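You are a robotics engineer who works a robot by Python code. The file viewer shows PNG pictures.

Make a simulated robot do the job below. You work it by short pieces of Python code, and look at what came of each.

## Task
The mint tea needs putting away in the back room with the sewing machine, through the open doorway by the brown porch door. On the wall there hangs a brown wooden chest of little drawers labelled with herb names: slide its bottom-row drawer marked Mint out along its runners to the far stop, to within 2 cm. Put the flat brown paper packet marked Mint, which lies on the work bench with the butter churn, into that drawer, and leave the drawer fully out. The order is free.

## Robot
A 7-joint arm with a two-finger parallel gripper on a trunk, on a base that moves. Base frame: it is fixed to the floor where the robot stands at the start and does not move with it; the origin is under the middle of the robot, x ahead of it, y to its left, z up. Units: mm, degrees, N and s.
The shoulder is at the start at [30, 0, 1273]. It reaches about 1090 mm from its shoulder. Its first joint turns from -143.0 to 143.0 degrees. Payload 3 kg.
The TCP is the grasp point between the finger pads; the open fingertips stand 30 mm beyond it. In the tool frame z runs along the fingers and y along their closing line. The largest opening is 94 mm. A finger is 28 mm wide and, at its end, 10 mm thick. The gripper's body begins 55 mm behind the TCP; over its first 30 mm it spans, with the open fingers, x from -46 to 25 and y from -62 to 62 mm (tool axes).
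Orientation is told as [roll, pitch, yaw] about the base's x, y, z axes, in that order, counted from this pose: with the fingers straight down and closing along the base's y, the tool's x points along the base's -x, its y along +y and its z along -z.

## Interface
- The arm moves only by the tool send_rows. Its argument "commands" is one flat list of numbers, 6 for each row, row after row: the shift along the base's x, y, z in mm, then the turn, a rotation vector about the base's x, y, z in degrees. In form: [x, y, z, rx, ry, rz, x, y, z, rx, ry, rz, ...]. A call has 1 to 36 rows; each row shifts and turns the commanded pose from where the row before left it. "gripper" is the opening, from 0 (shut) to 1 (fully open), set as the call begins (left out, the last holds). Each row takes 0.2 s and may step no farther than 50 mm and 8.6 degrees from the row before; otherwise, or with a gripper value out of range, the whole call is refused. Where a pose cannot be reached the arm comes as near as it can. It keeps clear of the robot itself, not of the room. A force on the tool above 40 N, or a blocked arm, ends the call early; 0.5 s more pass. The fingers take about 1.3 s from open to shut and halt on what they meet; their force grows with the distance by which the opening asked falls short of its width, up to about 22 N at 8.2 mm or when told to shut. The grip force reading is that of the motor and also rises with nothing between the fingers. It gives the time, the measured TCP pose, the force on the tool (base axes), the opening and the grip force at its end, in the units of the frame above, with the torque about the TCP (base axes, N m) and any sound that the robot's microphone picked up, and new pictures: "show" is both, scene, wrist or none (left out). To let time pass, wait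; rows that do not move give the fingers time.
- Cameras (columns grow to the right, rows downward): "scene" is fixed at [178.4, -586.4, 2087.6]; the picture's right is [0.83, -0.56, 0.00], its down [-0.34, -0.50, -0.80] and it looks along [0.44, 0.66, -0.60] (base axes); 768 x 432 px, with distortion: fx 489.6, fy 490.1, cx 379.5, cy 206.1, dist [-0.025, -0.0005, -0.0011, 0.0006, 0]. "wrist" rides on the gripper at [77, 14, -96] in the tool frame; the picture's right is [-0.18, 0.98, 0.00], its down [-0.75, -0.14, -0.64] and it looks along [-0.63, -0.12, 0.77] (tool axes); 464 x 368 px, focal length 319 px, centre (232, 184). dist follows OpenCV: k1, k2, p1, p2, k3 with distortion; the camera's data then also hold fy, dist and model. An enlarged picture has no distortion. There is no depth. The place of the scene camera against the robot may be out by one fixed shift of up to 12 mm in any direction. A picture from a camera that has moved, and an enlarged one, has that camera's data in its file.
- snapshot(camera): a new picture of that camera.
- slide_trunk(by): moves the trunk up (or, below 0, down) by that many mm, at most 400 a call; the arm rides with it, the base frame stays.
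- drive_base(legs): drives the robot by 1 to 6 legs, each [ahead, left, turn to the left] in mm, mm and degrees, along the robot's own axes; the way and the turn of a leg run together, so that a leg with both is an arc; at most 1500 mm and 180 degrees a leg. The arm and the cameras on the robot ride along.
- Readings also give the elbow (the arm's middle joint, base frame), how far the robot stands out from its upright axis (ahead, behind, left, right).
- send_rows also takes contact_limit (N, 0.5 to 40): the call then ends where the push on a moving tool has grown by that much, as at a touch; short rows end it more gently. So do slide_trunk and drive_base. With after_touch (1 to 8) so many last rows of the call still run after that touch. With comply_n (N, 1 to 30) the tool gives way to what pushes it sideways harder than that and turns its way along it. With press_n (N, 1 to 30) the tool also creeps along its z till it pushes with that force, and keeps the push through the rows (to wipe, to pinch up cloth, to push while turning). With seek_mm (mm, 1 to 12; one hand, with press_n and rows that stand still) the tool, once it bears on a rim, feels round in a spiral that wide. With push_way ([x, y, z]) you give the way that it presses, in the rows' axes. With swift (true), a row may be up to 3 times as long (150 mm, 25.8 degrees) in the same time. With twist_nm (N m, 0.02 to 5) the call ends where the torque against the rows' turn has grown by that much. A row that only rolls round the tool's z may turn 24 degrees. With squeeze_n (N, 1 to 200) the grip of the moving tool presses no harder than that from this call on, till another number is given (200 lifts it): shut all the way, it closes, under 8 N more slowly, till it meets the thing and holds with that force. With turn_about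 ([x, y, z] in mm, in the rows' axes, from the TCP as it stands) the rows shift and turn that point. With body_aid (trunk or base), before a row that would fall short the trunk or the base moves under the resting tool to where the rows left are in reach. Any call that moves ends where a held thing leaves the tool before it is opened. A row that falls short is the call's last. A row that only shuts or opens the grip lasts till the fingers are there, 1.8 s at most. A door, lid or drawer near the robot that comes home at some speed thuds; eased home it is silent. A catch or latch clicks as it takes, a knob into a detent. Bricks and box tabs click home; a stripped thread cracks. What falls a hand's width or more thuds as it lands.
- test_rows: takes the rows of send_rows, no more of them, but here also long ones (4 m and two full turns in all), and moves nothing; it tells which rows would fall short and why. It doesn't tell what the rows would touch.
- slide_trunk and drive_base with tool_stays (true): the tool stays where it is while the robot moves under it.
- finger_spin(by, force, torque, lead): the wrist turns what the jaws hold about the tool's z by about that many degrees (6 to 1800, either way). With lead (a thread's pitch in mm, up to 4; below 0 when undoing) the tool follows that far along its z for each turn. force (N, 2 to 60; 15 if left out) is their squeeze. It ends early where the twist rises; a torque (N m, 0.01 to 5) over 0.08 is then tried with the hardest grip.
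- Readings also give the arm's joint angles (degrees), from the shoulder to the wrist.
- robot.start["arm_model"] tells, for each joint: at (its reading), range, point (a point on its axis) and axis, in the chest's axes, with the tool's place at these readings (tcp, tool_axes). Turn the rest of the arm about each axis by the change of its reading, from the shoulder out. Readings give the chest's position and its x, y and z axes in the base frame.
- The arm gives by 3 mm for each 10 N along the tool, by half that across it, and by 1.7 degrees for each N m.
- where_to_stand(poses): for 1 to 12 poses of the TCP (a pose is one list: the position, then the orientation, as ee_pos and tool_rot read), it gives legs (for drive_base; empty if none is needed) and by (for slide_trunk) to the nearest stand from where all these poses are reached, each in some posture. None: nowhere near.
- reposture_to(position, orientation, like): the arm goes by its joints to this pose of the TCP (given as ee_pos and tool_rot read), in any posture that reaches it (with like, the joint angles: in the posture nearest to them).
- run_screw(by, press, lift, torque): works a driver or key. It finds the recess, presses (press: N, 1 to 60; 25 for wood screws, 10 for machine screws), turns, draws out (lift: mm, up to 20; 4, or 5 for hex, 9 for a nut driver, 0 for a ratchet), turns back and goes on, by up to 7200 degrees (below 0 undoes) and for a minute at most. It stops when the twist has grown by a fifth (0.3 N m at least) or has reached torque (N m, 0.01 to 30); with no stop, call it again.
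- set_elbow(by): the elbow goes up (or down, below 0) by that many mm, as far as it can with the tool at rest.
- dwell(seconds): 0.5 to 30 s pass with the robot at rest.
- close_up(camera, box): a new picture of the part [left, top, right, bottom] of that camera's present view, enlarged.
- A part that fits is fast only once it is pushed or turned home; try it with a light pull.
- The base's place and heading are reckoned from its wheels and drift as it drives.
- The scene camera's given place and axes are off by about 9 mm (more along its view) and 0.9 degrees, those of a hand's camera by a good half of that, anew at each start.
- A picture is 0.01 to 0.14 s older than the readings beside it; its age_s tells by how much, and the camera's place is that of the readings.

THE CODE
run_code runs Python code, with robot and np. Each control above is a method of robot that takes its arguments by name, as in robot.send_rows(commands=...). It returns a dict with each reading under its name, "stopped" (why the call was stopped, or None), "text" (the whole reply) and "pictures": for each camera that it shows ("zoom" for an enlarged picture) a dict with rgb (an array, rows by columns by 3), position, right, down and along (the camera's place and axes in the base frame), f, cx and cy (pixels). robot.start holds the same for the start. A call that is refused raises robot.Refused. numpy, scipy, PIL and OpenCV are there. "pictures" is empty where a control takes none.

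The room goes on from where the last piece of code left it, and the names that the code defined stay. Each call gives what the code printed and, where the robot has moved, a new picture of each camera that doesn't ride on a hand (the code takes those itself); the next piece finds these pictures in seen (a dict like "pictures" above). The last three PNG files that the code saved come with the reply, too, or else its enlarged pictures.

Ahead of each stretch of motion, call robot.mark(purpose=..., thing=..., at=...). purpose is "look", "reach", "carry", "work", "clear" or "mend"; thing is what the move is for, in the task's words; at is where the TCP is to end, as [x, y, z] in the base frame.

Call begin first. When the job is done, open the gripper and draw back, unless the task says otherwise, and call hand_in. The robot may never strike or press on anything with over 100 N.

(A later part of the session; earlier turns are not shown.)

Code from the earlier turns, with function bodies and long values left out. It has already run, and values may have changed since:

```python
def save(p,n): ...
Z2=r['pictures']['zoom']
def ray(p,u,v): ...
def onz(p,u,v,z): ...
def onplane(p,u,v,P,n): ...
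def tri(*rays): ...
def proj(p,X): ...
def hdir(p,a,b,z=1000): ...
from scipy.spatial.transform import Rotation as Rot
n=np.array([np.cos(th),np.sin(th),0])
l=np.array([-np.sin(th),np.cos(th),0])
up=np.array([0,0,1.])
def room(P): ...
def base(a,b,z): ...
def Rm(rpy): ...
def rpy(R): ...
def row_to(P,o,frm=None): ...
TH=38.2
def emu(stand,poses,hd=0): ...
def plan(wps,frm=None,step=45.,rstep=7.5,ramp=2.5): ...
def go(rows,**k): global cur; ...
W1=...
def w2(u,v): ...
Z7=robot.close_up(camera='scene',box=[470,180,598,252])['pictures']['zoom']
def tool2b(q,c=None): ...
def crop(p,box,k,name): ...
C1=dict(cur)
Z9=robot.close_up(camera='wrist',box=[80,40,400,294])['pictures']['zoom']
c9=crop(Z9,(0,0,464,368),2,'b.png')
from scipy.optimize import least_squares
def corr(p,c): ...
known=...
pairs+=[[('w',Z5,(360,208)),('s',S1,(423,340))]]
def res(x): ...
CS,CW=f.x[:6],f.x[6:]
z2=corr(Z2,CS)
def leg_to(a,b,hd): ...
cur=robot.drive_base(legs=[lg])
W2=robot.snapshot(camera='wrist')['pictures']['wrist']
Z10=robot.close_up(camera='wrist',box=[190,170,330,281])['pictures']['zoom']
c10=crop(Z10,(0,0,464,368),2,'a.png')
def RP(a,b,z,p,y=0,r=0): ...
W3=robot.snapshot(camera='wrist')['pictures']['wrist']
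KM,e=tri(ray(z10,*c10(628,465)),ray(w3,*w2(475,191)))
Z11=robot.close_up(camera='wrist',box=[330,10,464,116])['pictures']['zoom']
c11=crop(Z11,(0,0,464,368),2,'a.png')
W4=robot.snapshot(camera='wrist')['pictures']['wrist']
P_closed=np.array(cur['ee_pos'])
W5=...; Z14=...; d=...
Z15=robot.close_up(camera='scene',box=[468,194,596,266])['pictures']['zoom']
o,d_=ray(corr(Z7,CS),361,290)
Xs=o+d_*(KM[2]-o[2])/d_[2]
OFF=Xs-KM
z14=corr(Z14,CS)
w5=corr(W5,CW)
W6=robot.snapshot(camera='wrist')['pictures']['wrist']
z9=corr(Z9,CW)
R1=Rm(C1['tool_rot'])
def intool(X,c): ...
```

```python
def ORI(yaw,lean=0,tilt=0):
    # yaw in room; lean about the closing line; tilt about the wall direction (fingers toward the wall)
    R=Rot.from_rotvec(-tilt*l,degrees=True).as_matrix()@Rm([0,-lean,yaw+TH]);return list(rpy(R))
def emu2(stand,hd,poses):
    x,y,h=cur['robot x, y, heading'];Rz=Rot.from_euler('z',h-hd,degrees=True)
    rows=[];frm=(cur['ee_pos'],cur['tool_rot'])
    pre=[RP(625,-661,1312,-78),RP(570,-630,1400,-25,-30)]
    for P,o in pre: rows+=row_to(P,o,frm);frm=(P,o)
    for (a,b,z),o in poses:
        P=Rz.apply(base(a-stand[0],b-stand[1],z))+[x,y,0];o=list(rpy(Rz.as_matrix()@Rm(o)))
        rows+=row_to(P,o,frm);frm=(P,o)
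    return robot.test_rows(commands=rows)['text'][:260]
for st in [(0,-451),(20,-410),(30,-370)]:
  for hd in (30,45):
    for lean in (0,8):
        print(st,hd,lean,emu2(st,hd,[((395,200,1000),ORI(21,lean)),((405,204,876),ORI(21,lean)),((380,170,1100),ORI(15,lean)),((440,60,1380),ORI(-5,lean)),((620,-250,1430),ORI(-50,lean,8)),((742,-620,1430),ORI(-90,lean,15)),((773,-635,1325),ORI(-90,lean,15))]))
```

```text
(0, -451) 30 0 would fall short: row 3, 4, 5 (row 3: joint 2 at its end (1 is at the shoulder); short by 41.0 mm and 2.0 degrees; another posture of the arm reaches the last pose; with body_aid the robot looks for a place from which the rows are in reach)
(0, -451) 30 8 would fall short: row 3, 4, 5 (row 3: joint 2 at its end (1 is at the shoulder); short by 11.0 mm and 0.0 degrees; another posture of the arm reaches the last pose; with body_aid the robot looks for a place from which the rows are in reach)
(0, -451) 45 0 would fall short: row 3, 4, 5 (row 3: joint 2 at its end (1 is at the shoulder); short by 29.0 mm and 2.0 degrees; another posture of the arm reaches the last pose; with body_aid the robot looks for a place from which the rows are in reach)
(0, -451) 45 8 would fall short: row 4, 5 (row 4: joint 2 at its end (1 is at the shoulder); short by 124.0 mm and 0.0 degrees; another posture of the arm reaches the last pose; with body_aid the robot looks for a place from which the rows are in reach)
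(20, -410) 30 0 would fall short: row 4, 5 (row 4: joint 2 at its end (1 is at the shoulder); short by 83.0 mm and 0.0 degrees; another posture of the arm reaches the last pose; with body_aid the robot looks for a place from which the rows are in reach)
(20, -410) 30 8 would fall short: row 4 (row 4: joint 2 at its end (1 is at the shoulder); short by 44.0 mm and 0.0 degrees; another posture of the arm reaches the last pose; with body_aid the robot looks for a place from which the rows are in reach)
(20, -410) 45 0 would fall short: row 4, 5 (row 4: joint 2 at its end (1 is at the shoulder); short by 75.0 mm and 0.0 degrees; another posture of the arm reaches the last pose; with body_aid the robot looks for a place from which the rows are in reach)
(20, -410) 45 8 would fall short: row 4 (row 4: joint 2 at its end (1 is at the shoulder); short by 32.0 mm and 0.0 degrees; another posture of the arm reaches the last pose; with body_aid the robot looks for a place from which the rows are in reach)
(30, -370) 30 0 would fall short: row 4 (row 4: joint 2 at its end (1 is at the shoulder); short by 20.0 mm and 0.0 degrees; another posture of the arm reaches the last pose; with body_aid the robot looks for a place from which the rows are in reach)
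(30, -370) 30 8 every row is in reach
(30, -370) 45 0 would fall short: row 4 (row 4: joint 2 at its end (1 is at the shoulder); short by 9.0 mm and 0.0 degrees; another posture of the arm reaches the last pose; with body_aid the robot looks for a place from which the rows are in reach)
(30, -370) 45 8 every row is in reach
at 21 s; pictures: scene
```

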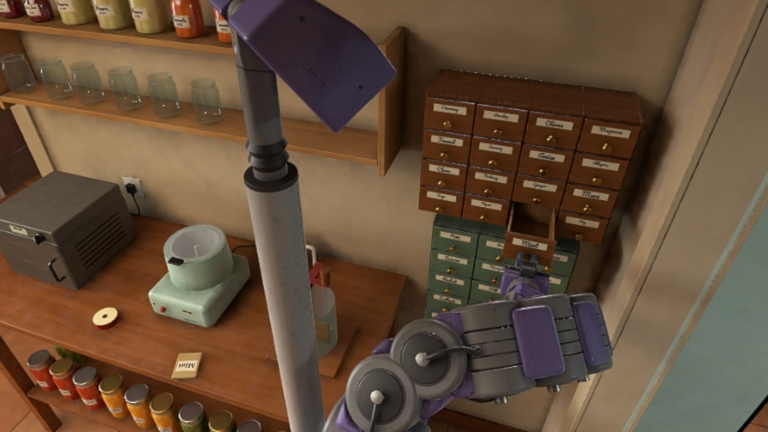

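```python
for st in [(30,-350),(30,-325),(30,-300)]:
  for hd in (35,48):
    for lean in (0,5):
        print(st,hd,lean,emu2(st,hd,[((400,210,1000),ORI(21,lean)),((412,214,868),ORI(21,lean)),((380,170,1100),ORI(15,lean)),((440,60,1380),ORI(-5,lean)),((620,-250,1430),ORI(-50,lean,8)),((755,-630,1420),ORI(-90,lean,15)),((783,-640,1325),ORI(-90,lean,15))])[:130])
```

```text
(30, -350) 35 0 would fall short: row 4, 8, 9 (row 4: joint 2 at its end (1 is at the shoulder); short by 16.0 mm and 0.0 degrees; no clear postur
(30, -350) 35 5 every row is in reach
(30, -350) 48 0 would fall short: row 4, 8, 9 (row 4: joint 2 at its end (1 is at the shoulder); short by 9.0 mm and 0.0 degrees; no clear posture
(30, -350) 48 5 every row is in reach
(30, -325) 35 0 would fall short: row 8, 9 (row 8: the arm can't take that pose from this posture; short by 21.0 mm and 2.0 degrees; no clear post
(30, -325) 35 5 would fall short: row 8, 9 (row 8: the arm can't take that pose from this posture; short by 7.0 mm and 1.0 degrees; no clear postu
(30, -325) 48 0 would fall short: row 8, 9 (row 8: the arm can't take that pose from this posture; short by 28.0 mm and 3.0 degrees; no clear post
(30, -325) 48 5 would fall short: row 8, 9 (row 8: the arm can't take that pose from this posture; short by 12.0 mm and 1.0 degrees; no clear post
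(30, -300) 35 0 would fall short: row 8, 9 (row 8: the arm can't take that pose from this posture; short by 38.0 mm and 4.0 degrees; no clear post
(30, -300) 35 5 would fall short: row 8, 9 (row 8: the arm can't take that pose from this posture; short by 24.0 mm and 2.0 degrees; no clear post
(30, -300) 48 0 would fall short: row 8, 9 (row 8: joint 6 at its end (1 is at the shoulder); short by 46.0 mm and 5.0 degrees; no clear posture r
(30, -300) 48 5 would fall short: row 8, 9 (row 8: the arm can't take that pose from this posture; short by 29.0 mm and 3.0 degrees; no clear post
at 21 s; pictures: scene
```

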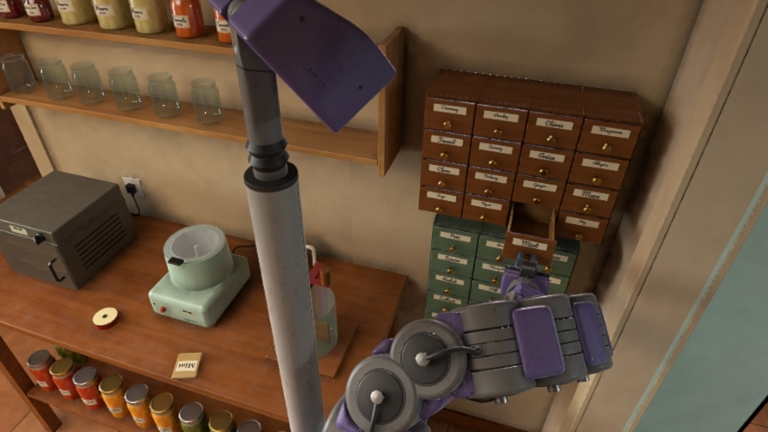

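```python
wps=[RP(622,-661,1312,-77),(base(585,-645,1365),ORI(-22,40)),(base(570,-630,1400),ORI(-42,10))]
robot.mark(purpose='clear',thing='drawer marked Mint',at=list(wps[-1][0]))
rows=plan(wps);t=robot.test_rows(commands=rows)['text'];print(len(rows)//6,t)
assert t.startswith('every')
go([0]*6,gripper=0.38)
go(plan(wps),gripper=0.98,show='both');W7=cur['pictures']['wrist'];C7=dict(cur);crop(W7,(0,0,464,368),2,'w7.png')
Z16=robot.close_up(camera='scene',box=[440,170,650,288])['pictures']['zoom'];save(Z16,'b.png')
```

```text
14 every row is in reach
time_s: 23.2
ee_pos: [933.2, -106.2, 1305.0]
tool_rot: [-0.4, -80.0, 38.7]
force: [0.9, -0.1, -0.2]
mean force: [-0.29, 0.73, -0.77]
torque: [-0.01, -0.01, 0.01]
finger_gap: 35.7
grip_force: 0.1
joint angles: [-54.1, 15.4, 29.3, 28.8, -52.1, -16.3, -20.8]
elbow: [669.0, -382.9, 1515.7]
joints allow a turn about the tool's z of: [190.0, -210.0]
trunk travel left (down, up): [-365.0, 25.0]
robot x, y, heading: [278.8, -355.2, -27.1]
stands out: [508.0, 297.0, 560.0, 267.0]
chest position: [282.4, -352.3, 1357.1]
chest axes: [[0.8903, -0.4554, -0.0021], [0.4553, 0.8903, -0.0029], [0.0032, 0.0017, 1.0]]
time_s: 26.5
ee_pos: [836.2, -144.6, 1398.9]
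tool_rot: [0.0, -9.9, -3.8]
force: [-0.6, -0.7, -0.7]
torque: [0.02, -0.03, -0.02]
finger_gap: 92.4
grip_force: 0.1
joint angles: [-23.5, 9.0, -22.4, 16.5, 36.5, 23.8, 18.0]
elbow: [582.4, -192.0, 1708.2]
joints allow a turn about the tool's z of: [150.0, -200.0]
trunk travel left (down, up): [-365.0, 25.0]
robot x, y, heading: [278.8, -355.2, -27.1]
stands out: [439.0, 298.0, 503.0, 267.0]
chest position: [284.1, -351.1, 1357.1]
chest axes: [[0.8903, -0.4553, -0.0016], [0.4553, 0.8903, -0.0031], [0.0029, 0.002, 1.0]]
at 26 s; pictures: scene, w7.png, b.png
```

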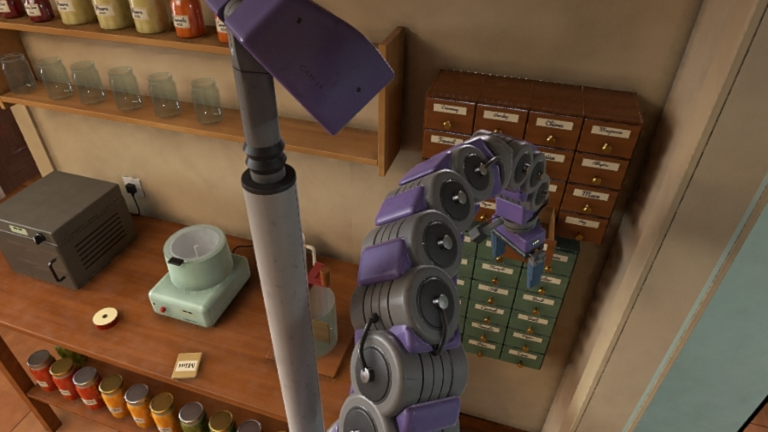

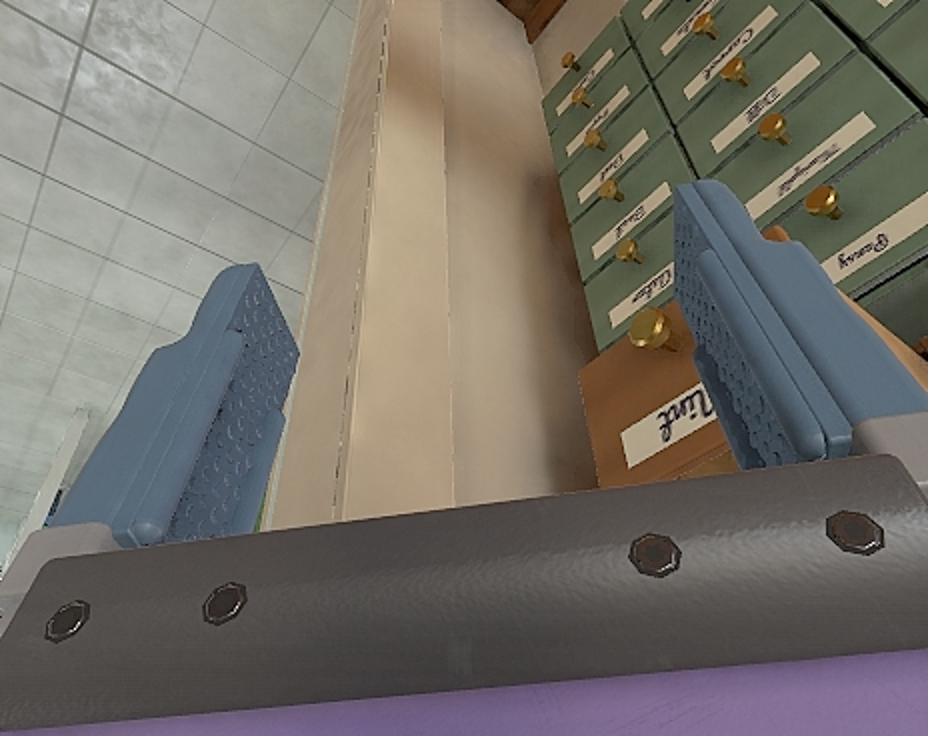

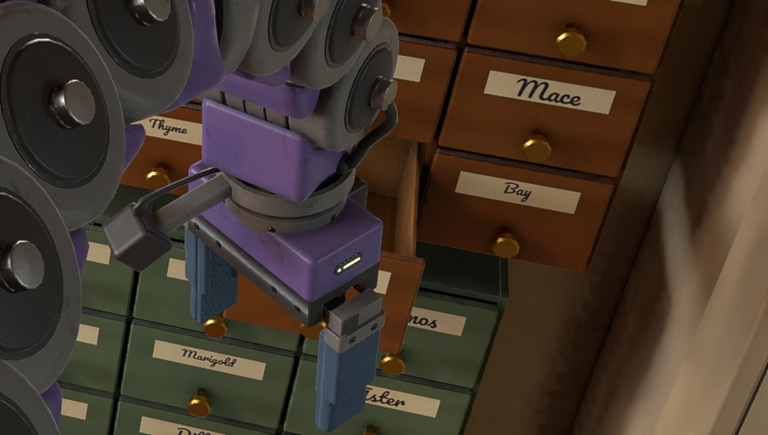

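```python
print(room(onz(corr(W7,CW),*w2(646,328),KM[2])))
def leg2(frm,a,b,hd):
    x,y,h=frm;d=base(a,b,0)-np.array([x,y,0]);t=hd-h
    v=Rot.from_euler('z',-(h+t/2),degrees=True).apply(d)/np.sinc(np.radians(t/2)/np.pi)
    return [float(v[0]),float(v[1]),float(t)],list(base(a,b,0)[:2])+[hd]
l1,f1=leg2(cur['robot x, y, heading'],-2,-420,24);l2,_=leg2(f1,35,-360,42);print(l1,l2)
robot.mark(purpose='reach',thing='packet marked Mint',at=list(base(405,110,1400)))
cur=robot.drive_base(legs=[l1,l2]);print(cur['text'])
print(room(list(cur['robot x, y, heading'][:2])+[0]),room(cur['ee_pos']))
W8=robot.snapshot(camera='wrist')['pictures']['wrist'];crop(W8,(0,0,464,368),2,'w8.png');C8=dict(cur)
Z17=robot.close_up(camera='scene',box=[468,194,596,266])['pictures']['zoom'];save(Z17,'a.png')
```

```text
[ 686.9 -661.8 1300.3]
[-22.001160559277682, 24.127987758055223, 51.1] [31.539308226043374, 63.3667333348329, 18.0]
time_s: 30.8
ee_pos: [270.1, 336.9, 1399.0]
tool_rot: [-0.2, -9.9, 63.9]
force: [0.4, -0.4, -0.5]
torque: [0.0, -0.04, 0.01]
finger_gap: 92.4
grip_force: 0.1
joint angles: [-23.3, 9.0, -22.5, 16.3, 36.3, 23.9, 18.3]
elbow: [220.4, 83.0, 1705.6]
trunk travel left (down, up): [-365.0, 25.0]
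robot x, y, heading: [251.4, -260.5, 41.0]
stands out: [439.0, 289.0, 504.0, 261.0]
chest position: [252.3, -254.9, 1356.5]
chest axes: [[0.7595, 0.6505, -0.0015], [-0.6505, 0.7595, -0.0032], [-0.0009, 0.0035, 1.0]]
[  36.5 -360.2    0. ] [ 420.6   97.7 1399. ]
at 31 s; pictures: scene, w8.png, a.png
```

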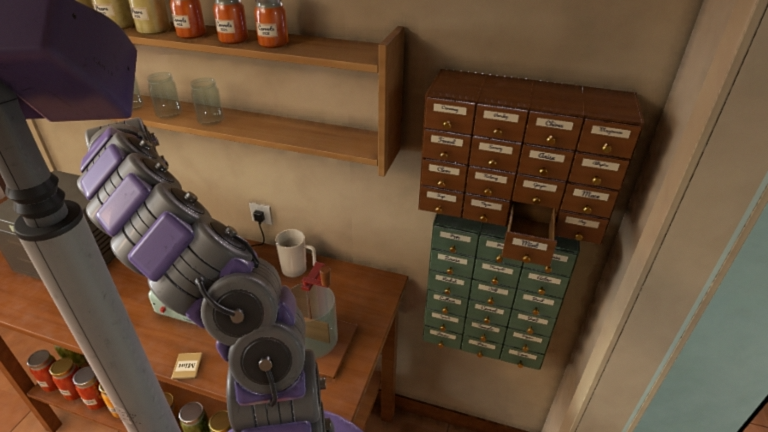

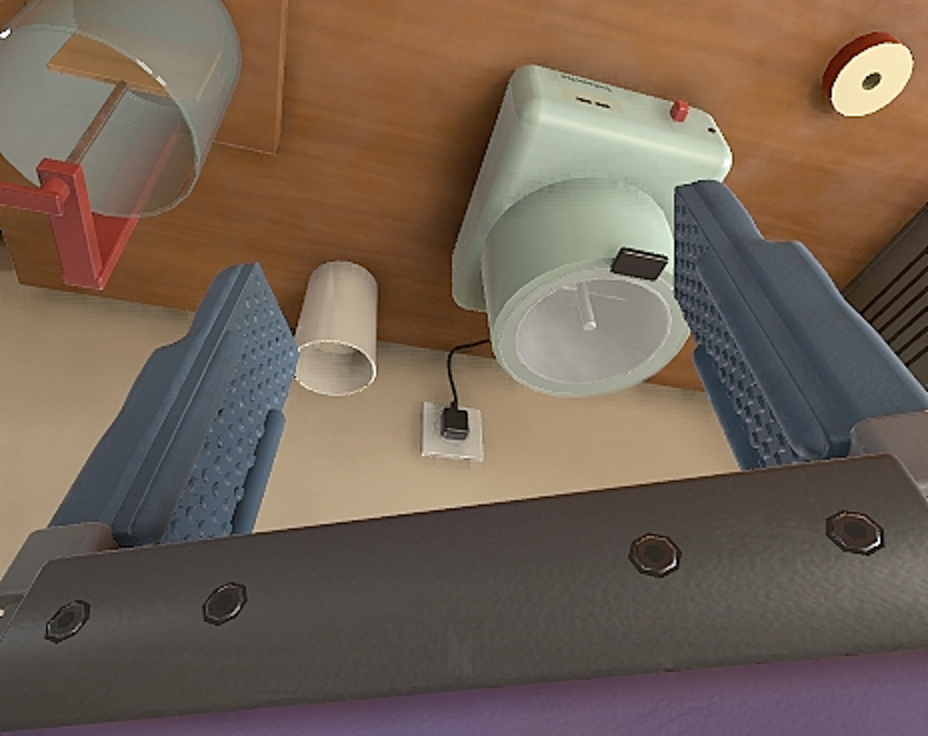

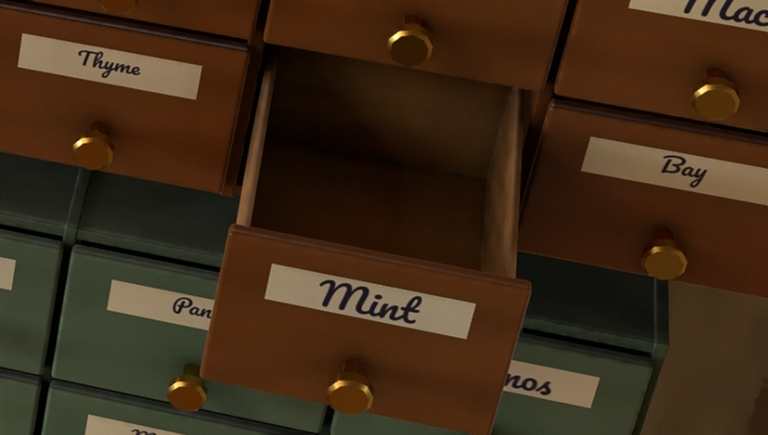

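```python
w8=corr(W8,CW);A=[];B=[]
for q,X in [((20,284),(1007.3,-318.6,845.9)),((455,424),(1007.6,257.8,980.1)),((681,108),(560.8,368.7,901.5)),((640,263),(625.9,317.4,1069.1)),((336,366),(912.3,84.9,991.1))]:
    Y=room(onz(w8,*w2(*q),X[2]));print(Y-X);A.append(X[:2]);B.append(Y[:2])
A=np.array(A)@[1,1j];B=np.array(B)@[1,1j];r_=np.sum((B-B.mean())*np.conj(A-A.mean()));r_/=abs(r_)
T3=lambda a,b:(complex(a,b)-A.mean())*r_+B.mean()
print(np.degrees(np.angle(r_)),T3(436,202),T3(817,-670))
```

```text
[ 5.9 -9.9  0. ]
[ 7.1 -7.5  0. ]
[ 8.7 -3.8  0. ]
[ 6.4 -2.5  0. ]
[ 2.9 -3.1  0. ]
-0.3521175183259672 (442.57272780449387+199.0287129083124j) (818.2065946943766-675.2962827571175j)
at 31 s; pictures: none, as the robot has not moved
```

```python
wps=[(base(405,168,1130),ORI(21,7)),(base(402,184,962),ORI(20.5,6))]
rows=plan(wps);t=robot.test_rows(commands=rows+row_to(base(422,191,874),ORI(20.5,6),wps[-1]))['text'];print(len(rows)//6,t)
assert t.startswith('every')
robot.mark(purpose='reach',thing='packet marked Mint',at=list(wps[-1][0]))
go(rows);print(room(cur['ee_pos']))
W9=robot.snapshot(camera='wrist')['pictures']['wrist'];crop(W9,(0,0,464,368),2,'w9.png');C9=dict(cur)
Z18=robot.close_up(camera='scene',box=[110,290,270,400])['pictures']['zoom'];save(Z18,'a.png')
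```

```text
12 every row is in reach
time_s: 33.6
ee_pos: [203.0, 389.6, 961.9]
tool_rot: [-0.3, -5.8, 58.5]
force: [-0.3, -1.1, -0.5]
torque: [0.01, 0.04, 0.0]
finger_gap: 92.4
grip_force: 0.0
joint angles: [-29.2, 30.8, -20.1, 9.9, -8.8, 15.1, 57.5]
elbow: [243.7, 219.6, 1365.0]
joints allow a turn about the tool's z of: [130.0, -230.0]
trunk travel left (down, up): [-365.0, 25.0]
robot x, y, heading: [251.7, -260.7, 41.0]
stands out: [426.0, 289.0, 590.0, 261.0]
chest position: [251.7, -253.6, 1357.2]
chest axes: [[0.7595, 0.6505, -0.0021], [-0.6505, 0.7595, -0.0042], [-0.0011, 0.0045, 1.0]]
[400.5 180.6 961.9]
at 34 s; pictures: scene, w9.png, a.png
```

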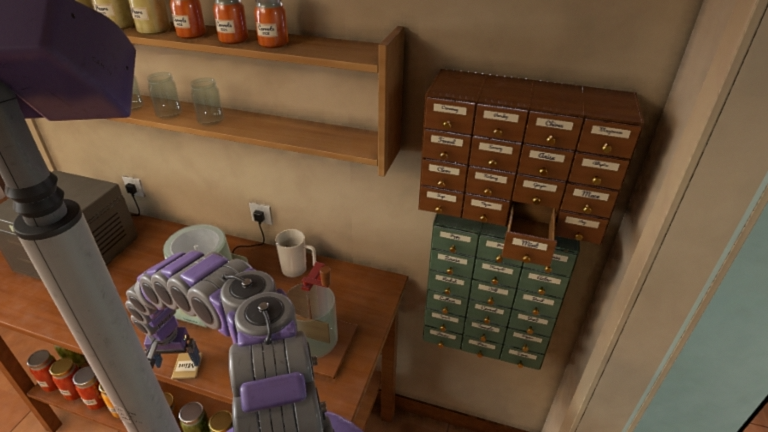

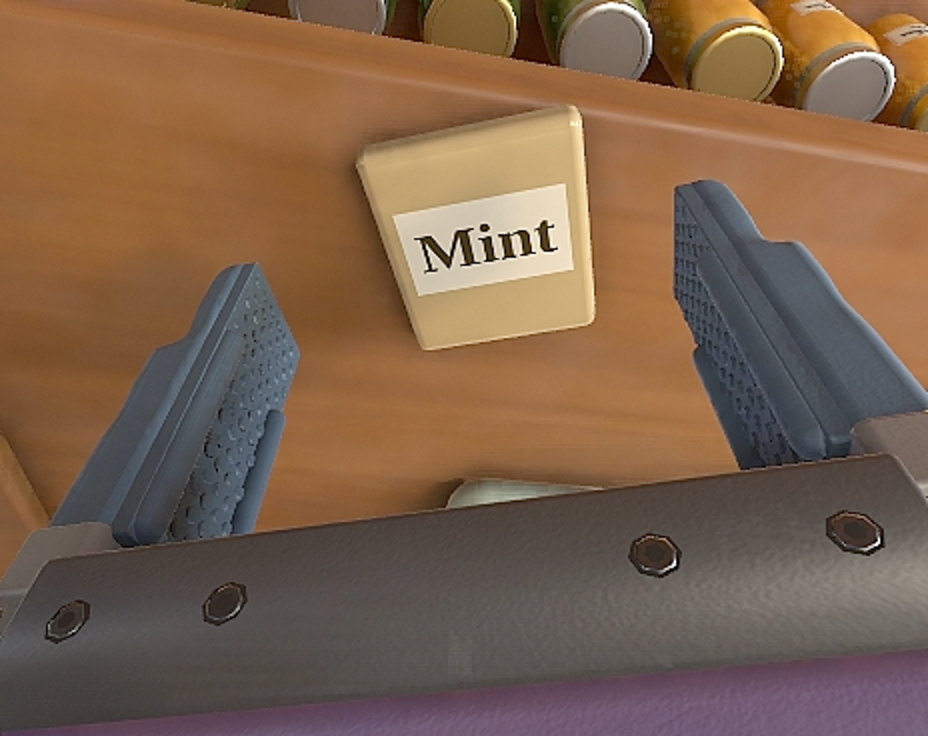

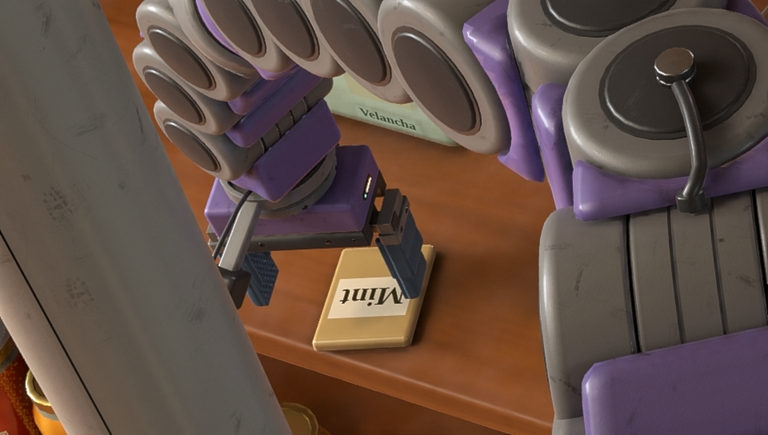

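```python
w9=corr(W9,CW)
for z in (846,851,856,861):
    c=[onz(w9,*w2(*q),z) for q in [(357,165),(583,119),(595,321),(424,351)]]
    cs=[onz(z2,*q,z) for q in [(419,258),(306,260),(341,149),(447,146)]]
    lab=[onz(w9,*w2(*q),z) for q in [(392,215),(565,183),(574,269),(418,296)]]
    labs=[onz(z2,*q,z) for q in [(414,226),(324,231),(338,186),(425,181)]]
    f_=lambda c:np.array([np.linalg.norm(c[i]-c[i-1]) for i in range(4)])
    ax=room(c[2]+c[3]-c[0]-c[1])
    print(z,room(np.mean(c,0)),f_(c),f_(cs),f_(lab),f_(labs),np.degrees(np.arctan2(ax[1],ax[0])))
Z19=robot.close_up(camera='wrist',box=[160,40,340,183])['pictures']['zoom'];c19=crop(Z19,(0,0,464,368),2,'a.png')
c2=crop(Z2,(290,130,470,280),5,'b.png')
```

```text
846 [456.1 201.7 846. ] [91.8 77.6 90.2 75.9] [87.2 72.5 86.1 71.1] [39.1 63.5 38.6 63.9] [35.  57.8 34.8 57. ] 20.578796074579355
851 [452.7 200.8 851. ] [89.5 75.7 88.  74. ] [86.9 72.2 85.8 70.8] [38.1 62.  37.6 62.4] [34.9 57.6 34.6 56.7] 20.578796074579344
856 [449.2 199.9 856. ] [87.3 73.8 85.8 72.2] [86.5 71.9 85.4 70.6] [37.1 60.4 36.7 60.8] [34.7 57.3 34.5 56.5] 20.578796074579348
861 [445.7 199.1 861. ] [85.  71.9 83.6 70.3] [86.2 71.6 85.1 70.3] [36.2 58.9 35.7 59.2] [34.6 57.1 34.4 56.3] 20.578796074579326
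at 34 s; pictures: a.png, b.png
```

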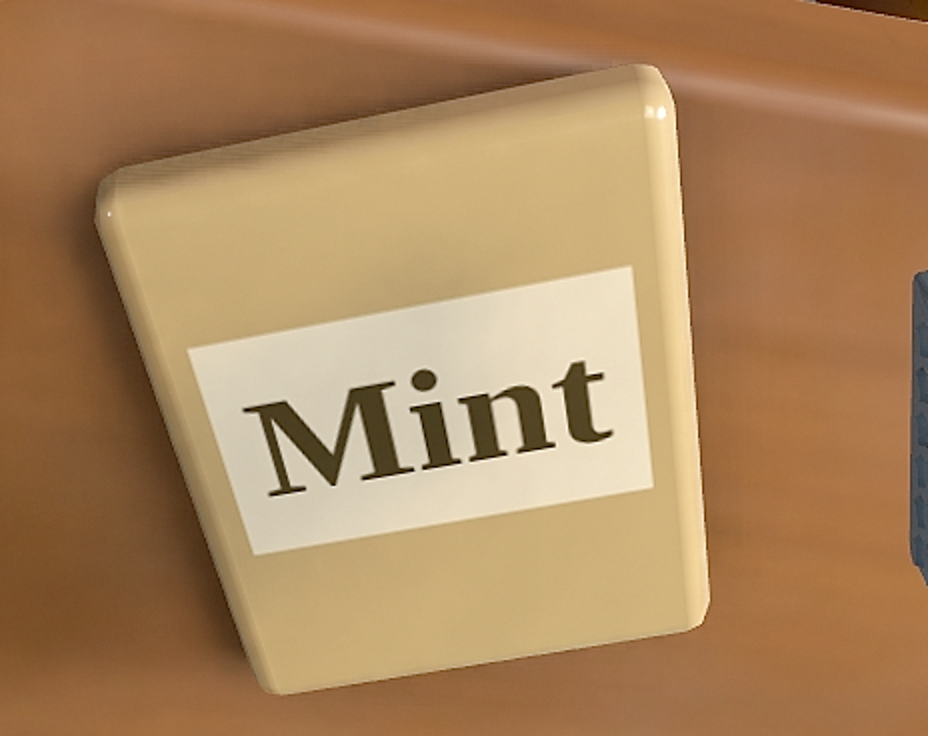

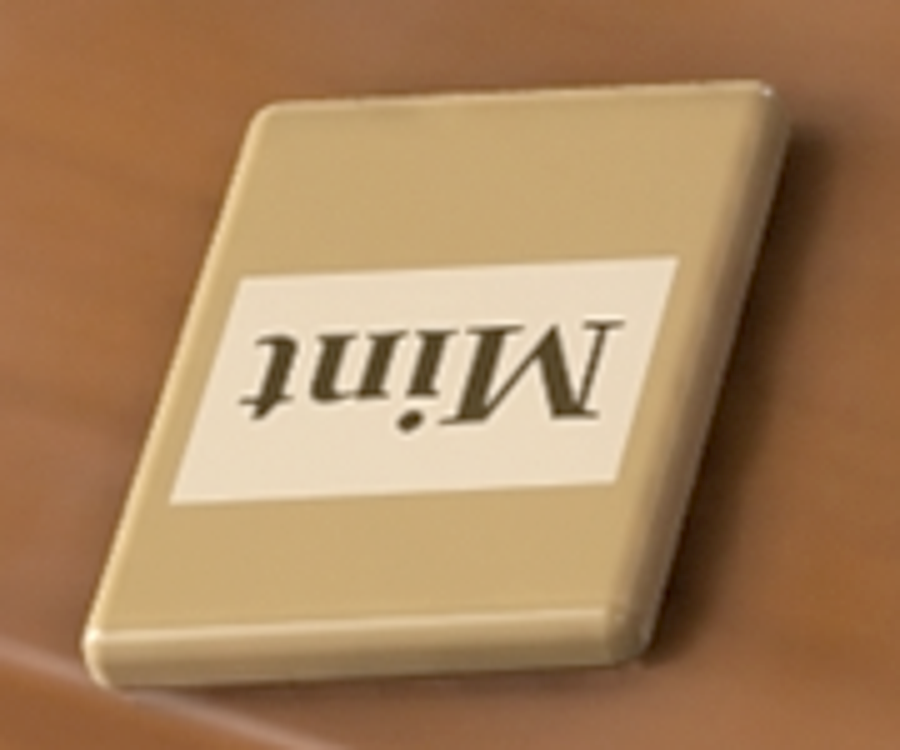

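```python
Z20=robot.close_up(camera='scene',box=[120,320,248,392])['pictures']['zoom'];c20=crop(Z20,(180,100,500,340),3,'a.png')
c16=crop(Z16,(160,220,460,435),3,'b.png')
c17=crop(Z17,(160,0,600,435),2,'c.png')
z19=corr(Z19,CW)
LW=[c19(*q) for q in [(187,349),(632,266),(653,487),(254,555)]];LS=[c2(*q) for q in [(613,481),(170,503),(240,279),(679,258)]]
for z in (860,865,870,875):
    print(z,f_([onz(z19,*q,z) for q in LW]),f_([onz(z2,*q,z) for q in LS]),room(np.mean([onz(z19,*q,z) for q in LW],0)),room(np.mean([onz(z2,*q,z) for q in LS],0)))
```

```text
860 [36.  59.2 35.9 59.2] [34.2 56.4 34.2 57. ] [443.1 197.4 860. ] [431.  199.7 860. ]
865 [35.1 57.7 34.9 57.6] [34.1 56.1 34.1 56.8] [439.8 196.5 865. ] [428.4 196.5 865. ]
870 [34.1 56.1 34.  56.1] [33.9 55.9 34.  56.5] [436.4 195.7 870. ] [425.7 193.3 870. ]
875 [33.2 54.5 33.  54.5] [33.8 55.7 33.8 56.3] [433.  194.9 875. ] [423.  190.1 875. ]
at 34 s; pictures: a.png, b.png, c.png
```

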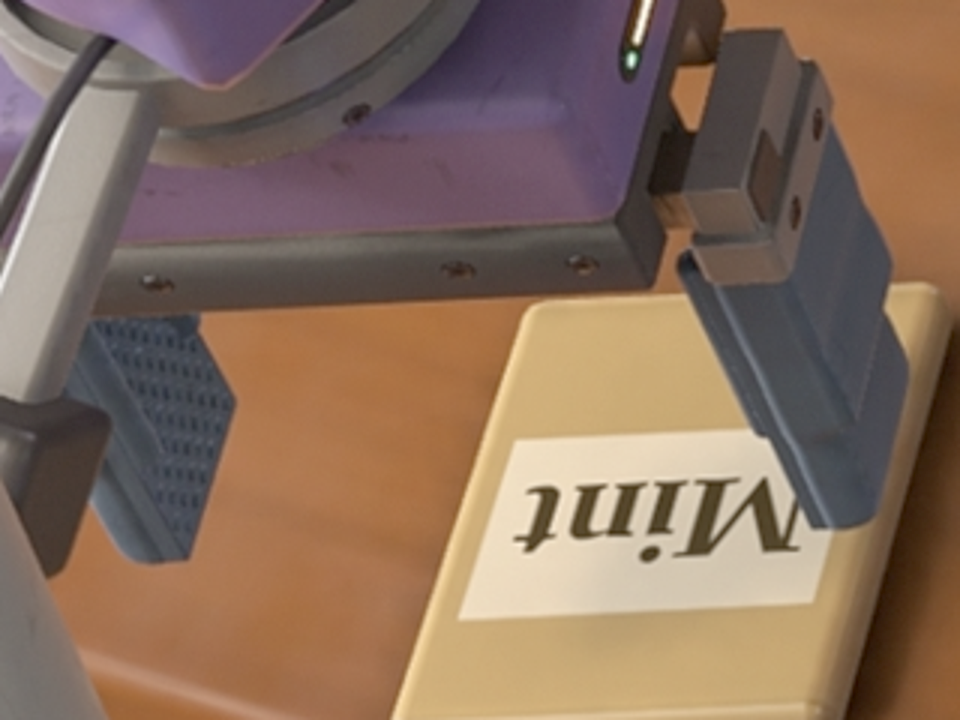

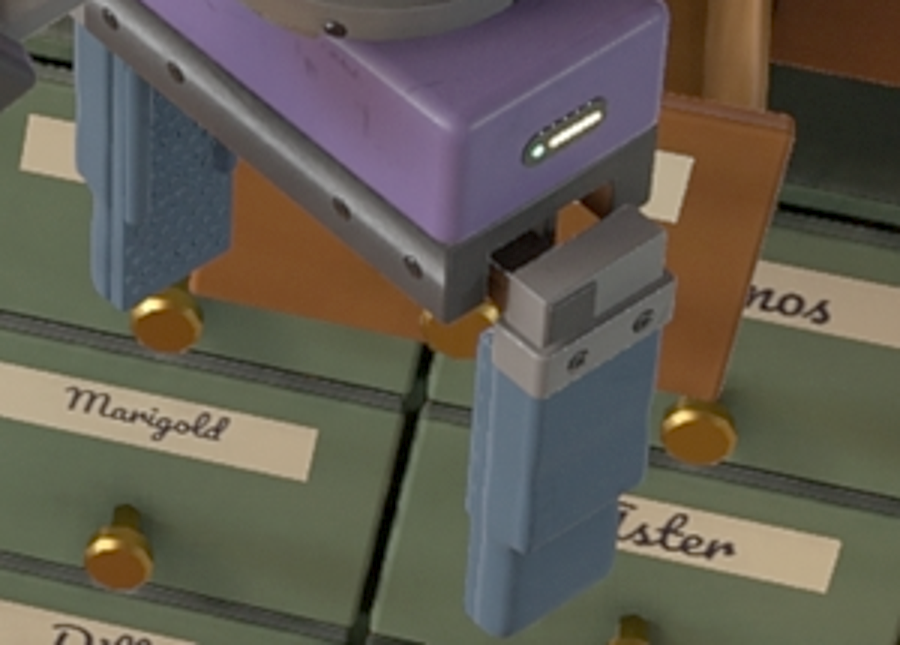

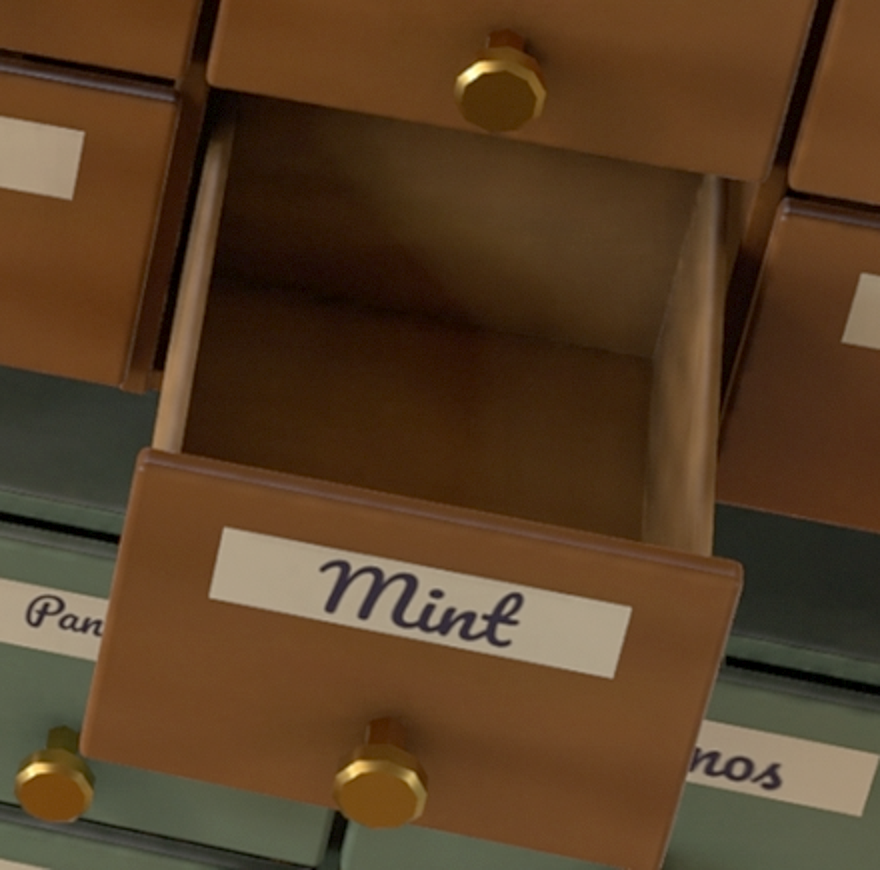

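```python
STC={0:np.zeros(3),1:np.array([279,-355,0.]),2:np.array([251,-260,0.])}
def drift(x,k):
    if k==0: return np.eye(3),np.zeros(3)
    v=x[12+3*(k-1):15+3*(k-1)];R=Rot.from_euler('z',v[2],degrees=True).as_matrix()
    return R,STC[k]-R@STC[k]+[v[0],v[1],0]
def cam(x,k,p):
    if k=='s': return corr(p,x[:6])
    q=corr(p,x[6:12]);R,t=drift(x,k)
    for a in('right','down','along'):q[a]=R@q[a]
    q['position']=R@q['position']+t;return q
kn=[(('s' if k=='s' else 0),p,uv,X,0) for k,p,uv,X in known]
kn+=[('s',Z20,c20(190,560),tool2b([14,46.2,30],C9),2),('s',Z20,c20(236,403),tool2b([-14,46.2,30],C9),2),('s',Z20,c20(812,527),tool2b([14,-46.2,30],C9),2),
('s',Z16,c16(121,310),tool2b([14,46.2,30],C7),1),('s',Z16,c16(230,249),tool2b([-14,46.2,30],C7),1),
(2,W9,w2(258,262),tool2b([14,-46.2,30],C9),2),(2,W9,w2(299,352),tool2b([-14,-46.2,30],C9),2),(2,W9,w2(675,186),tool2b([14,46.2,30],C9),2)]
PT={f'p{i}':[(('s' if k=='s' else 0),p,uv) for k,p,uv in pr] for i,pr in enumerate(pairs)}
for i,q in enumerate([(470,187),(471,213),(471,246),(472,284),(472,329)]):PT[f'p{i}'].append((1,W2,w2(*q)))
for i,q in enumerate([(567,60),(579,96),(592,138),(607,189),(625,249)]):PT[f'p{i}'].append((1,W7,w2(*q)))
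for i,q in zip(range(6,11),[(20,284),(455,424),(681,108),(640,263),(336,366)]):PT[f'p{i}'].append((2,W8,w2(*q)))
for i in range(4):PT[f'lab{i}']=[(2,Z19,LW[i]),('s',Z2,LS[i])]
PT['mint']=[(1,Z10,c10(628,465)),(1,W3,w2(475,191)),(1,W4,w2(469,309)),('s',Z7,(360,291))]
PT['bay']=[(1,Z10,c10(103,548)),(1,W3,w2(144,254)),(1,W5,w2(196,227)),('s',Z7,(652,346))]
PT['thyme']=[(1,Z11,c11(677,348)),(1,W5,w2(791,113)),('s',Z7,(81,237))]
PT['nutmeg']=[(1,W3,w2(830,353)),(1,W5,w2(780,315)),('s',Z7,(106,81))]
PT['ginger']=[(1,W3,w2(515,402)),('s',Z7,(398,134))]
PT['mintopen']=[(1,W5,w2(468,307)),(1,W7,w2(645,328)),('s',Z17,c17(379,797))]
PT['fr_bl']=[(1,W5,w2(701,128)),('s',Z17,c17(80,753))]
PT['fr_tl']=[(1,W5,w2(705,408)),('s',Z17,c17(140,461))]
def res2(x):
    r=[];cc={}
    def C(k,p):
        if id(p) not in cc:cc[id(p)]=cam(x,k,p)
        return cc[id(p)]
    for k,p,uv,X,s_ in kn:
        R,t=drift(x,s_);o,d=ray(C(k,p),*uv);r+=list(np.cross(R@X+t-o,d)/(1. if k=='s' else .6))
    for nm,pr in PT.items():
        rs=[ray(C(k,p),*uv) for k,p,uv in pr];X,_=tri(*rs)
        for o,d in rs:r+=list(np.cross(X-o,d)/(2.5 if nm[0]=='p' else .7))
    r+=list(x/np.array([.7,.7,.7,7,7,12,.4,.4,.4,3,3,4,15,15,1.5,15,15,1.5]))
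    return np.array(r)
f=least_squares(res2,np.r_[CS,CW,np.zeros(6)],loss='soft_l1');XB=f.x
print(np.round(XB,2).tolist(),f.cost)
def to3(X):
    R,t=drift(XB,2);return room(R.T@(X-t))
for nm,pr in PT.items():
    X,e=tri(*[ray(cam(XB,k,p),*uv) for k,p,uv in pr]);print(nm,to3(X),e)
print(np.linalg.norm(f.fun[:3*len(kn)].reshape(-1,3),axis=1))
```

```text
[0.85, 0.54, -0.07, 13.94, 15.18, 3.8, -0.23, -0.41, 0.58, -1.72, -1.53, -1.38, 1.58, 2.46, -0.17, -0.03, 0.07, 0.44] 31.547568591971938
p0 [ 807.1 -737.   774.3] [0.2, 1.2, 0.7, 0.6]
p1 [ 806.1 -736.8  856.5] [1.2, 1.0, 0.8, 0.9]
p2 [ 806.7 -737.   937.8] [0.7, 0.1, 0.2, 0.8]
p3 [ 805.5 -736.6 1021.1] [0.7, 0.5, 0.3, 0.9]
p4 [ 804.3 -736.4 1103.2] [1.1, 1.1, 0.4, 2.1]
p5 [ 835.  -803.7  737.1] [0.7, 0.7]
p6 [ 999.1 -320.5  858.5] [0.7, 0.6, 0.2]
p7 [1004.8  247.7  991.3] [0.1, 1.2, 1.2]
p8 [566.1 362.4 910.9] [0.4, 0.9, 0.5]
p9 [ 630.3  312.4 1074.5] [0.4, 0.8, 1.0]
p10 [913.4  80.1 995.9] [1.7, 2.3, 2.1]
p11 [ 830.  -420.5  748.7] [0.8, 0.8]
lab0 [429.6 162.8 870.4] [0.1, 0.1]
lab1 [410.8 216.2 868.6] [0.1, 0.1]
lab2 [441.8 227.6 870.2] [0.3, 0.3]
lab3 [461.8 174.8 870.2] [0.2, 0.2]
mint [ 809.8 -668.6 1301. ] [0.6, 0.9, 0.9, 0.8]
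bay [ 808.7 -786.4 1301.4] [0.6, 1.0, 1.0, 0.6]
thyme [ 811.9 -551.7 1301.7] [0.7, 0.9, 0.4]
nutmeg [ 811.9 -551.7 1384. ] [1.0, 1.3, 0.8]
ginger [ 809.8 -669.1 1383.5] [0.1, 0.1]
mintopen [ 685.4 -667.6 1301.3] [0.1, 0.3, 0.3]
fr_bl [ 707.9 -611.5 1277.9] [0.3, 0.3]
fr_tl [ 708.7 -611.2 1353.5] [0.0, 0.0]
[0.  0.6 1.9 0.7 0.8 1.9 2.3 1.5 1.3 1.6 0.7 1.  1.8 0.6 0.2 1.8 0.2 3. ]
at 34 s; pictures: none, as the robot has not moved
```

```python
CS,CW=XB[:6],XB[6:12]
z19=corr(Z19,CW);z2=corr(Z2,CS);z17=corr(Z17,CS)
L=[onz(z19,*q,870) for q in LW];PC=np.mean(L,0);ux=L[2]+L[3]-L[0]-L[1];ux/=np.linalg.norm(ux);uy=L[1]+L[2]-L[0]-L[3];uy/=np.linalg.norm(uy)
print(room(PC),np.degrees(np.arctan2(*room(ux)[1::-1])),np.degrees(np.arctan2(*room(uy)[1::-1])))
ux=np.cross(uy,up)
def pl(X,c=PC):return np.array([(X-c)@ux,(X-c)@uy,X[2]])
for nm,q,z in [('right side',(130,320),867),('right side',(240,640),867),('left side',(682,200),867),('left side',(706,560),867),('far',(480,664),869),('near bottom',(400,110),859)]:print(nm,pl(onz(z19,*c19(*q),z)))
PCs=np.mean([onz(z2,*q,870) for q in LS],0)
for nm,q,z in [('far',(500,91),869),('left',(168,380),868),('near bottom',(350,677),857),('near bottom',(350,677),859),('right bottom',(720,390),859)]:print(nm,pl(onz(z2,*c2(*q),z),PCs))
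for zz in (1345,1350):
  print([to3(onz(z17,*c17(*q),zz)) for q in [(152,448),(181,452),(697,553),(713,556),(213,120),(236,120),(704,178),(722,180)]])
print([to3(onz(z17,*c17(*q),1354)) for q in [(141,462),(144,449),(741,577),(738,561)]])
print([to3(onz(z17,*c17(*q),1283)) for q in [(214,283),(654,358),(642,540)]])
R_,t_=drift(XB,2)
print([to3(onplane(z17,*c17(*q),R_@base(812,-669,1383)+t_,n)) for q in [(454,92),(547,98)]])
print([to3(onplane(z17,*c17(*q),R_@base(831,-669,1383)+t_,n)) for q in [(208,86),(770,182)]])
```

```text
[436.1 195.3 870. ] 20.397105118011513 110.54052610705091
right side [-21.1 -34.9 867. ]
right side [ 35.2 -35.2 867. ]
left side [-23.   35.2 867. ]
left side [ 34.4  35.  867. ]
far [ 46.1  -0.2 869. ]
near bottom [-37.3   3.5 859. ]
far [ 45.8   2.6 869. ]
left [  2.9  34.2 868. ]
near bottom [-35.1   3.2 857. ]
near bottom [-36.5   2.4 859. ]
right bottom [  4.6 -34.1 859. ]
[array([ 724.7, -613.4, 1345. ]), array([ 725.2, -619.1, 1345. ]), array([ 723.8, -717.6, 1345. ]), array([ 723.8, -720.6, 1345. ]), array([ 842. , -615.6, 1345. ]), array([ 843.5, -620.3, 1345. ]), array([ 852.2, -716.5, 1345. ]), array([ 852.6, -720.2, 1345. ])]
[array([ 718.2, -613.2, 1350. ]), array([ 718.6, -618.8, 1350. ]), array([ 717.3, -716.6, 1350. ]), array([ 717.3, -719.6, 1350. ]), array([ 834.7, -615.4, 1350. ]), array([ 836.2, -620.1, 1350. ]), array([ 844.8, -715.6, 1350. ]), array([ 845.2, -719.2, 1350. ])]
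[array([ 707.9, -611.4, 1354. ]), array([ 712.2, -611.6, 1354. ]), array([ 707.2, -724.1, 1354. ]), array([ 712. , -723.5, 1354. ])]
[array([ 869.4, -623.8, 1283. ]), array([ 871. , -718.5, 1283. ]), array([ 805.6, -717.7, 1283. ])]
[array([ 812.1, -660.3, 1382.5]), array([ 811.9, -678.2, 1384.9])]
[array([ 831.4, -612.9, 1360.5]), array([ 830.6, -726.6, 1361.4])]
at 34 s; pictures: none, as the robot has not moved
```

```python
oG=ORI(20.5,6);tip=PC+ux*(4.5-22);tip[2]=860.5
PG=tip-30*Rm(oG)[:,2];print(room(PG))
wps=[(PG-35*Rm(oG)[:,2],oG),(PG,oG)]
robot.mark(purpose='reach',thing='packet marked Mint',at=list(PG))
go(plan(wps,step=20));print(room(cur['ee_pos']),pl(tool2b([0,0,30])))
W10=robot.snapshot(camera='wrist')['pictures']['wrist'];crop(W10,(0,0,464,368),2,'w10.png');C10=dict(cur)
```

```text
[416.8 188.1 890.3]
time_s: 35.8
ee_pos: [209.8, 407.7, 892.1]
tool_rot: [0.0, -6.3, 59.0]
force: [0.5, -0.9, 2.6]
torque: [-0.09, -0.1, -0.01]
finger_gap: 93.0
grip_force: 0.4
joint angles: [-39.9, 34.9, -11.1, 7.0, -13.7, 14.9, 52.3]
elbow: [240.1, 230.4, 1294.4]
joints allow a turn about the tool's z of: [140.0, -220.0]
trunk travel left (down, up): [-365.0, 25.0]
robot x, y, heading: [251.7, -260.8, 41.0]
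stands out: [443.0, 289.0, 598.0, 261.0]
chest position: [251.7, -253.8, 1357.3]
chest axes: [[0.7595, 0.6505, -0.002], [-0.6505, 0.7595, -0.004], [-0.0011, 0.0044, 1.0]]
[417.  190.7 892.1] [-16.3   2.4 862.3]
at 36 s; pictures: scene, w10.png
```

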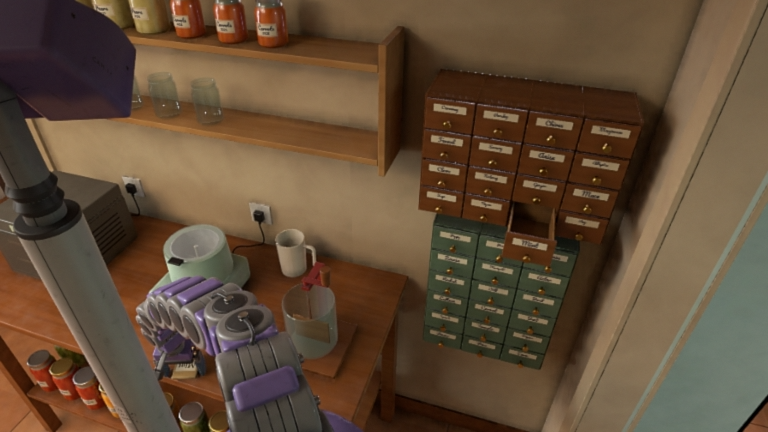

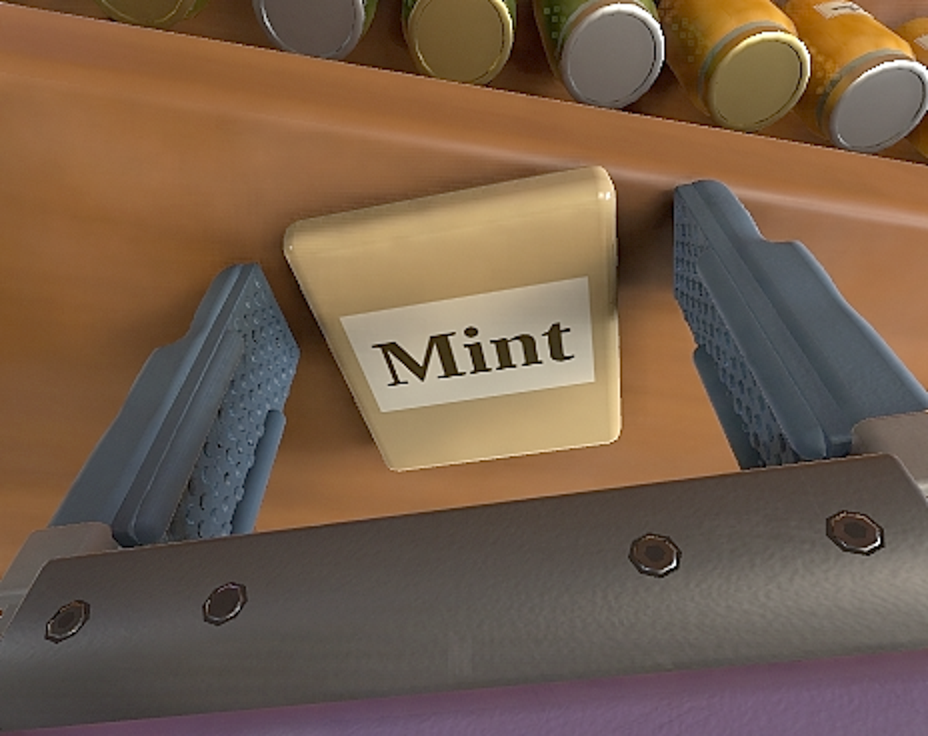

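```python
w10=corr(W10,CW)
for a,b in zip(LW,[(340,317),(587,276),(595,380),(381,412)]):
    X,e=tri(ray(z19,*a),ray(w10,*w2(*b)));print(pl(X),e)
go(list(-uy*2+up*1.5)+[0,0,0]+[0]*6*5,gripper=0,squeeze_n=12);print(pl(tool2b([0,0,30])))
W11=robot.snapshot(camera='wrist')['pictures']['wrist'];crop(W11,(0,0,464,368),2,'w11.png');C11=dict(cur)
```

```text
[-12.6 -30.5 861.8] [0.4, 0.4]
[-10.8  29.3 859.3] [0.2, 0.2]
[ 23.6  29.1 861.8] [0.3, 0.3]
[ 22.  -30.2 863.7] [0.4, 0.4]
time_s: 37.4
ee_pos: [211.8, 406.9, 891.9]
tool_rot: [0.0, -6.2, 58.8]
force: [0.1, 0.2, -0.1]
mean force: [0.2, -0.08, 0.25]
torque: [-0.01, 0.0, 0.04]
finger_gap: 68.9
grip_force: 10.0
joint angles: [-39.8, 34.7, -11.1, 7.2, -13.6, 14.7, 52.2]
elbow: [239.2, 230.8, 1294.4]
joints allow a turn about the tool's z of: [140.0, -220.0]
trunk travel left (down, up): [-365.0, 25.0]
robot x, y, heading: [251.7, -260.7, 41.0]
stands out: [444.0, 289.0, 590.0, 261.0]
chest position: [251.5, -253.5, 1357.3]
chest axes: [[0.7595, 0.6505, -0.0021], [-0.6505, 0.7595, -0.0043], [-0.0012, 0.0046, 1.0]]
[-16.    0.2 862.1]
at 37 s; pictures: scene, w11.png
```

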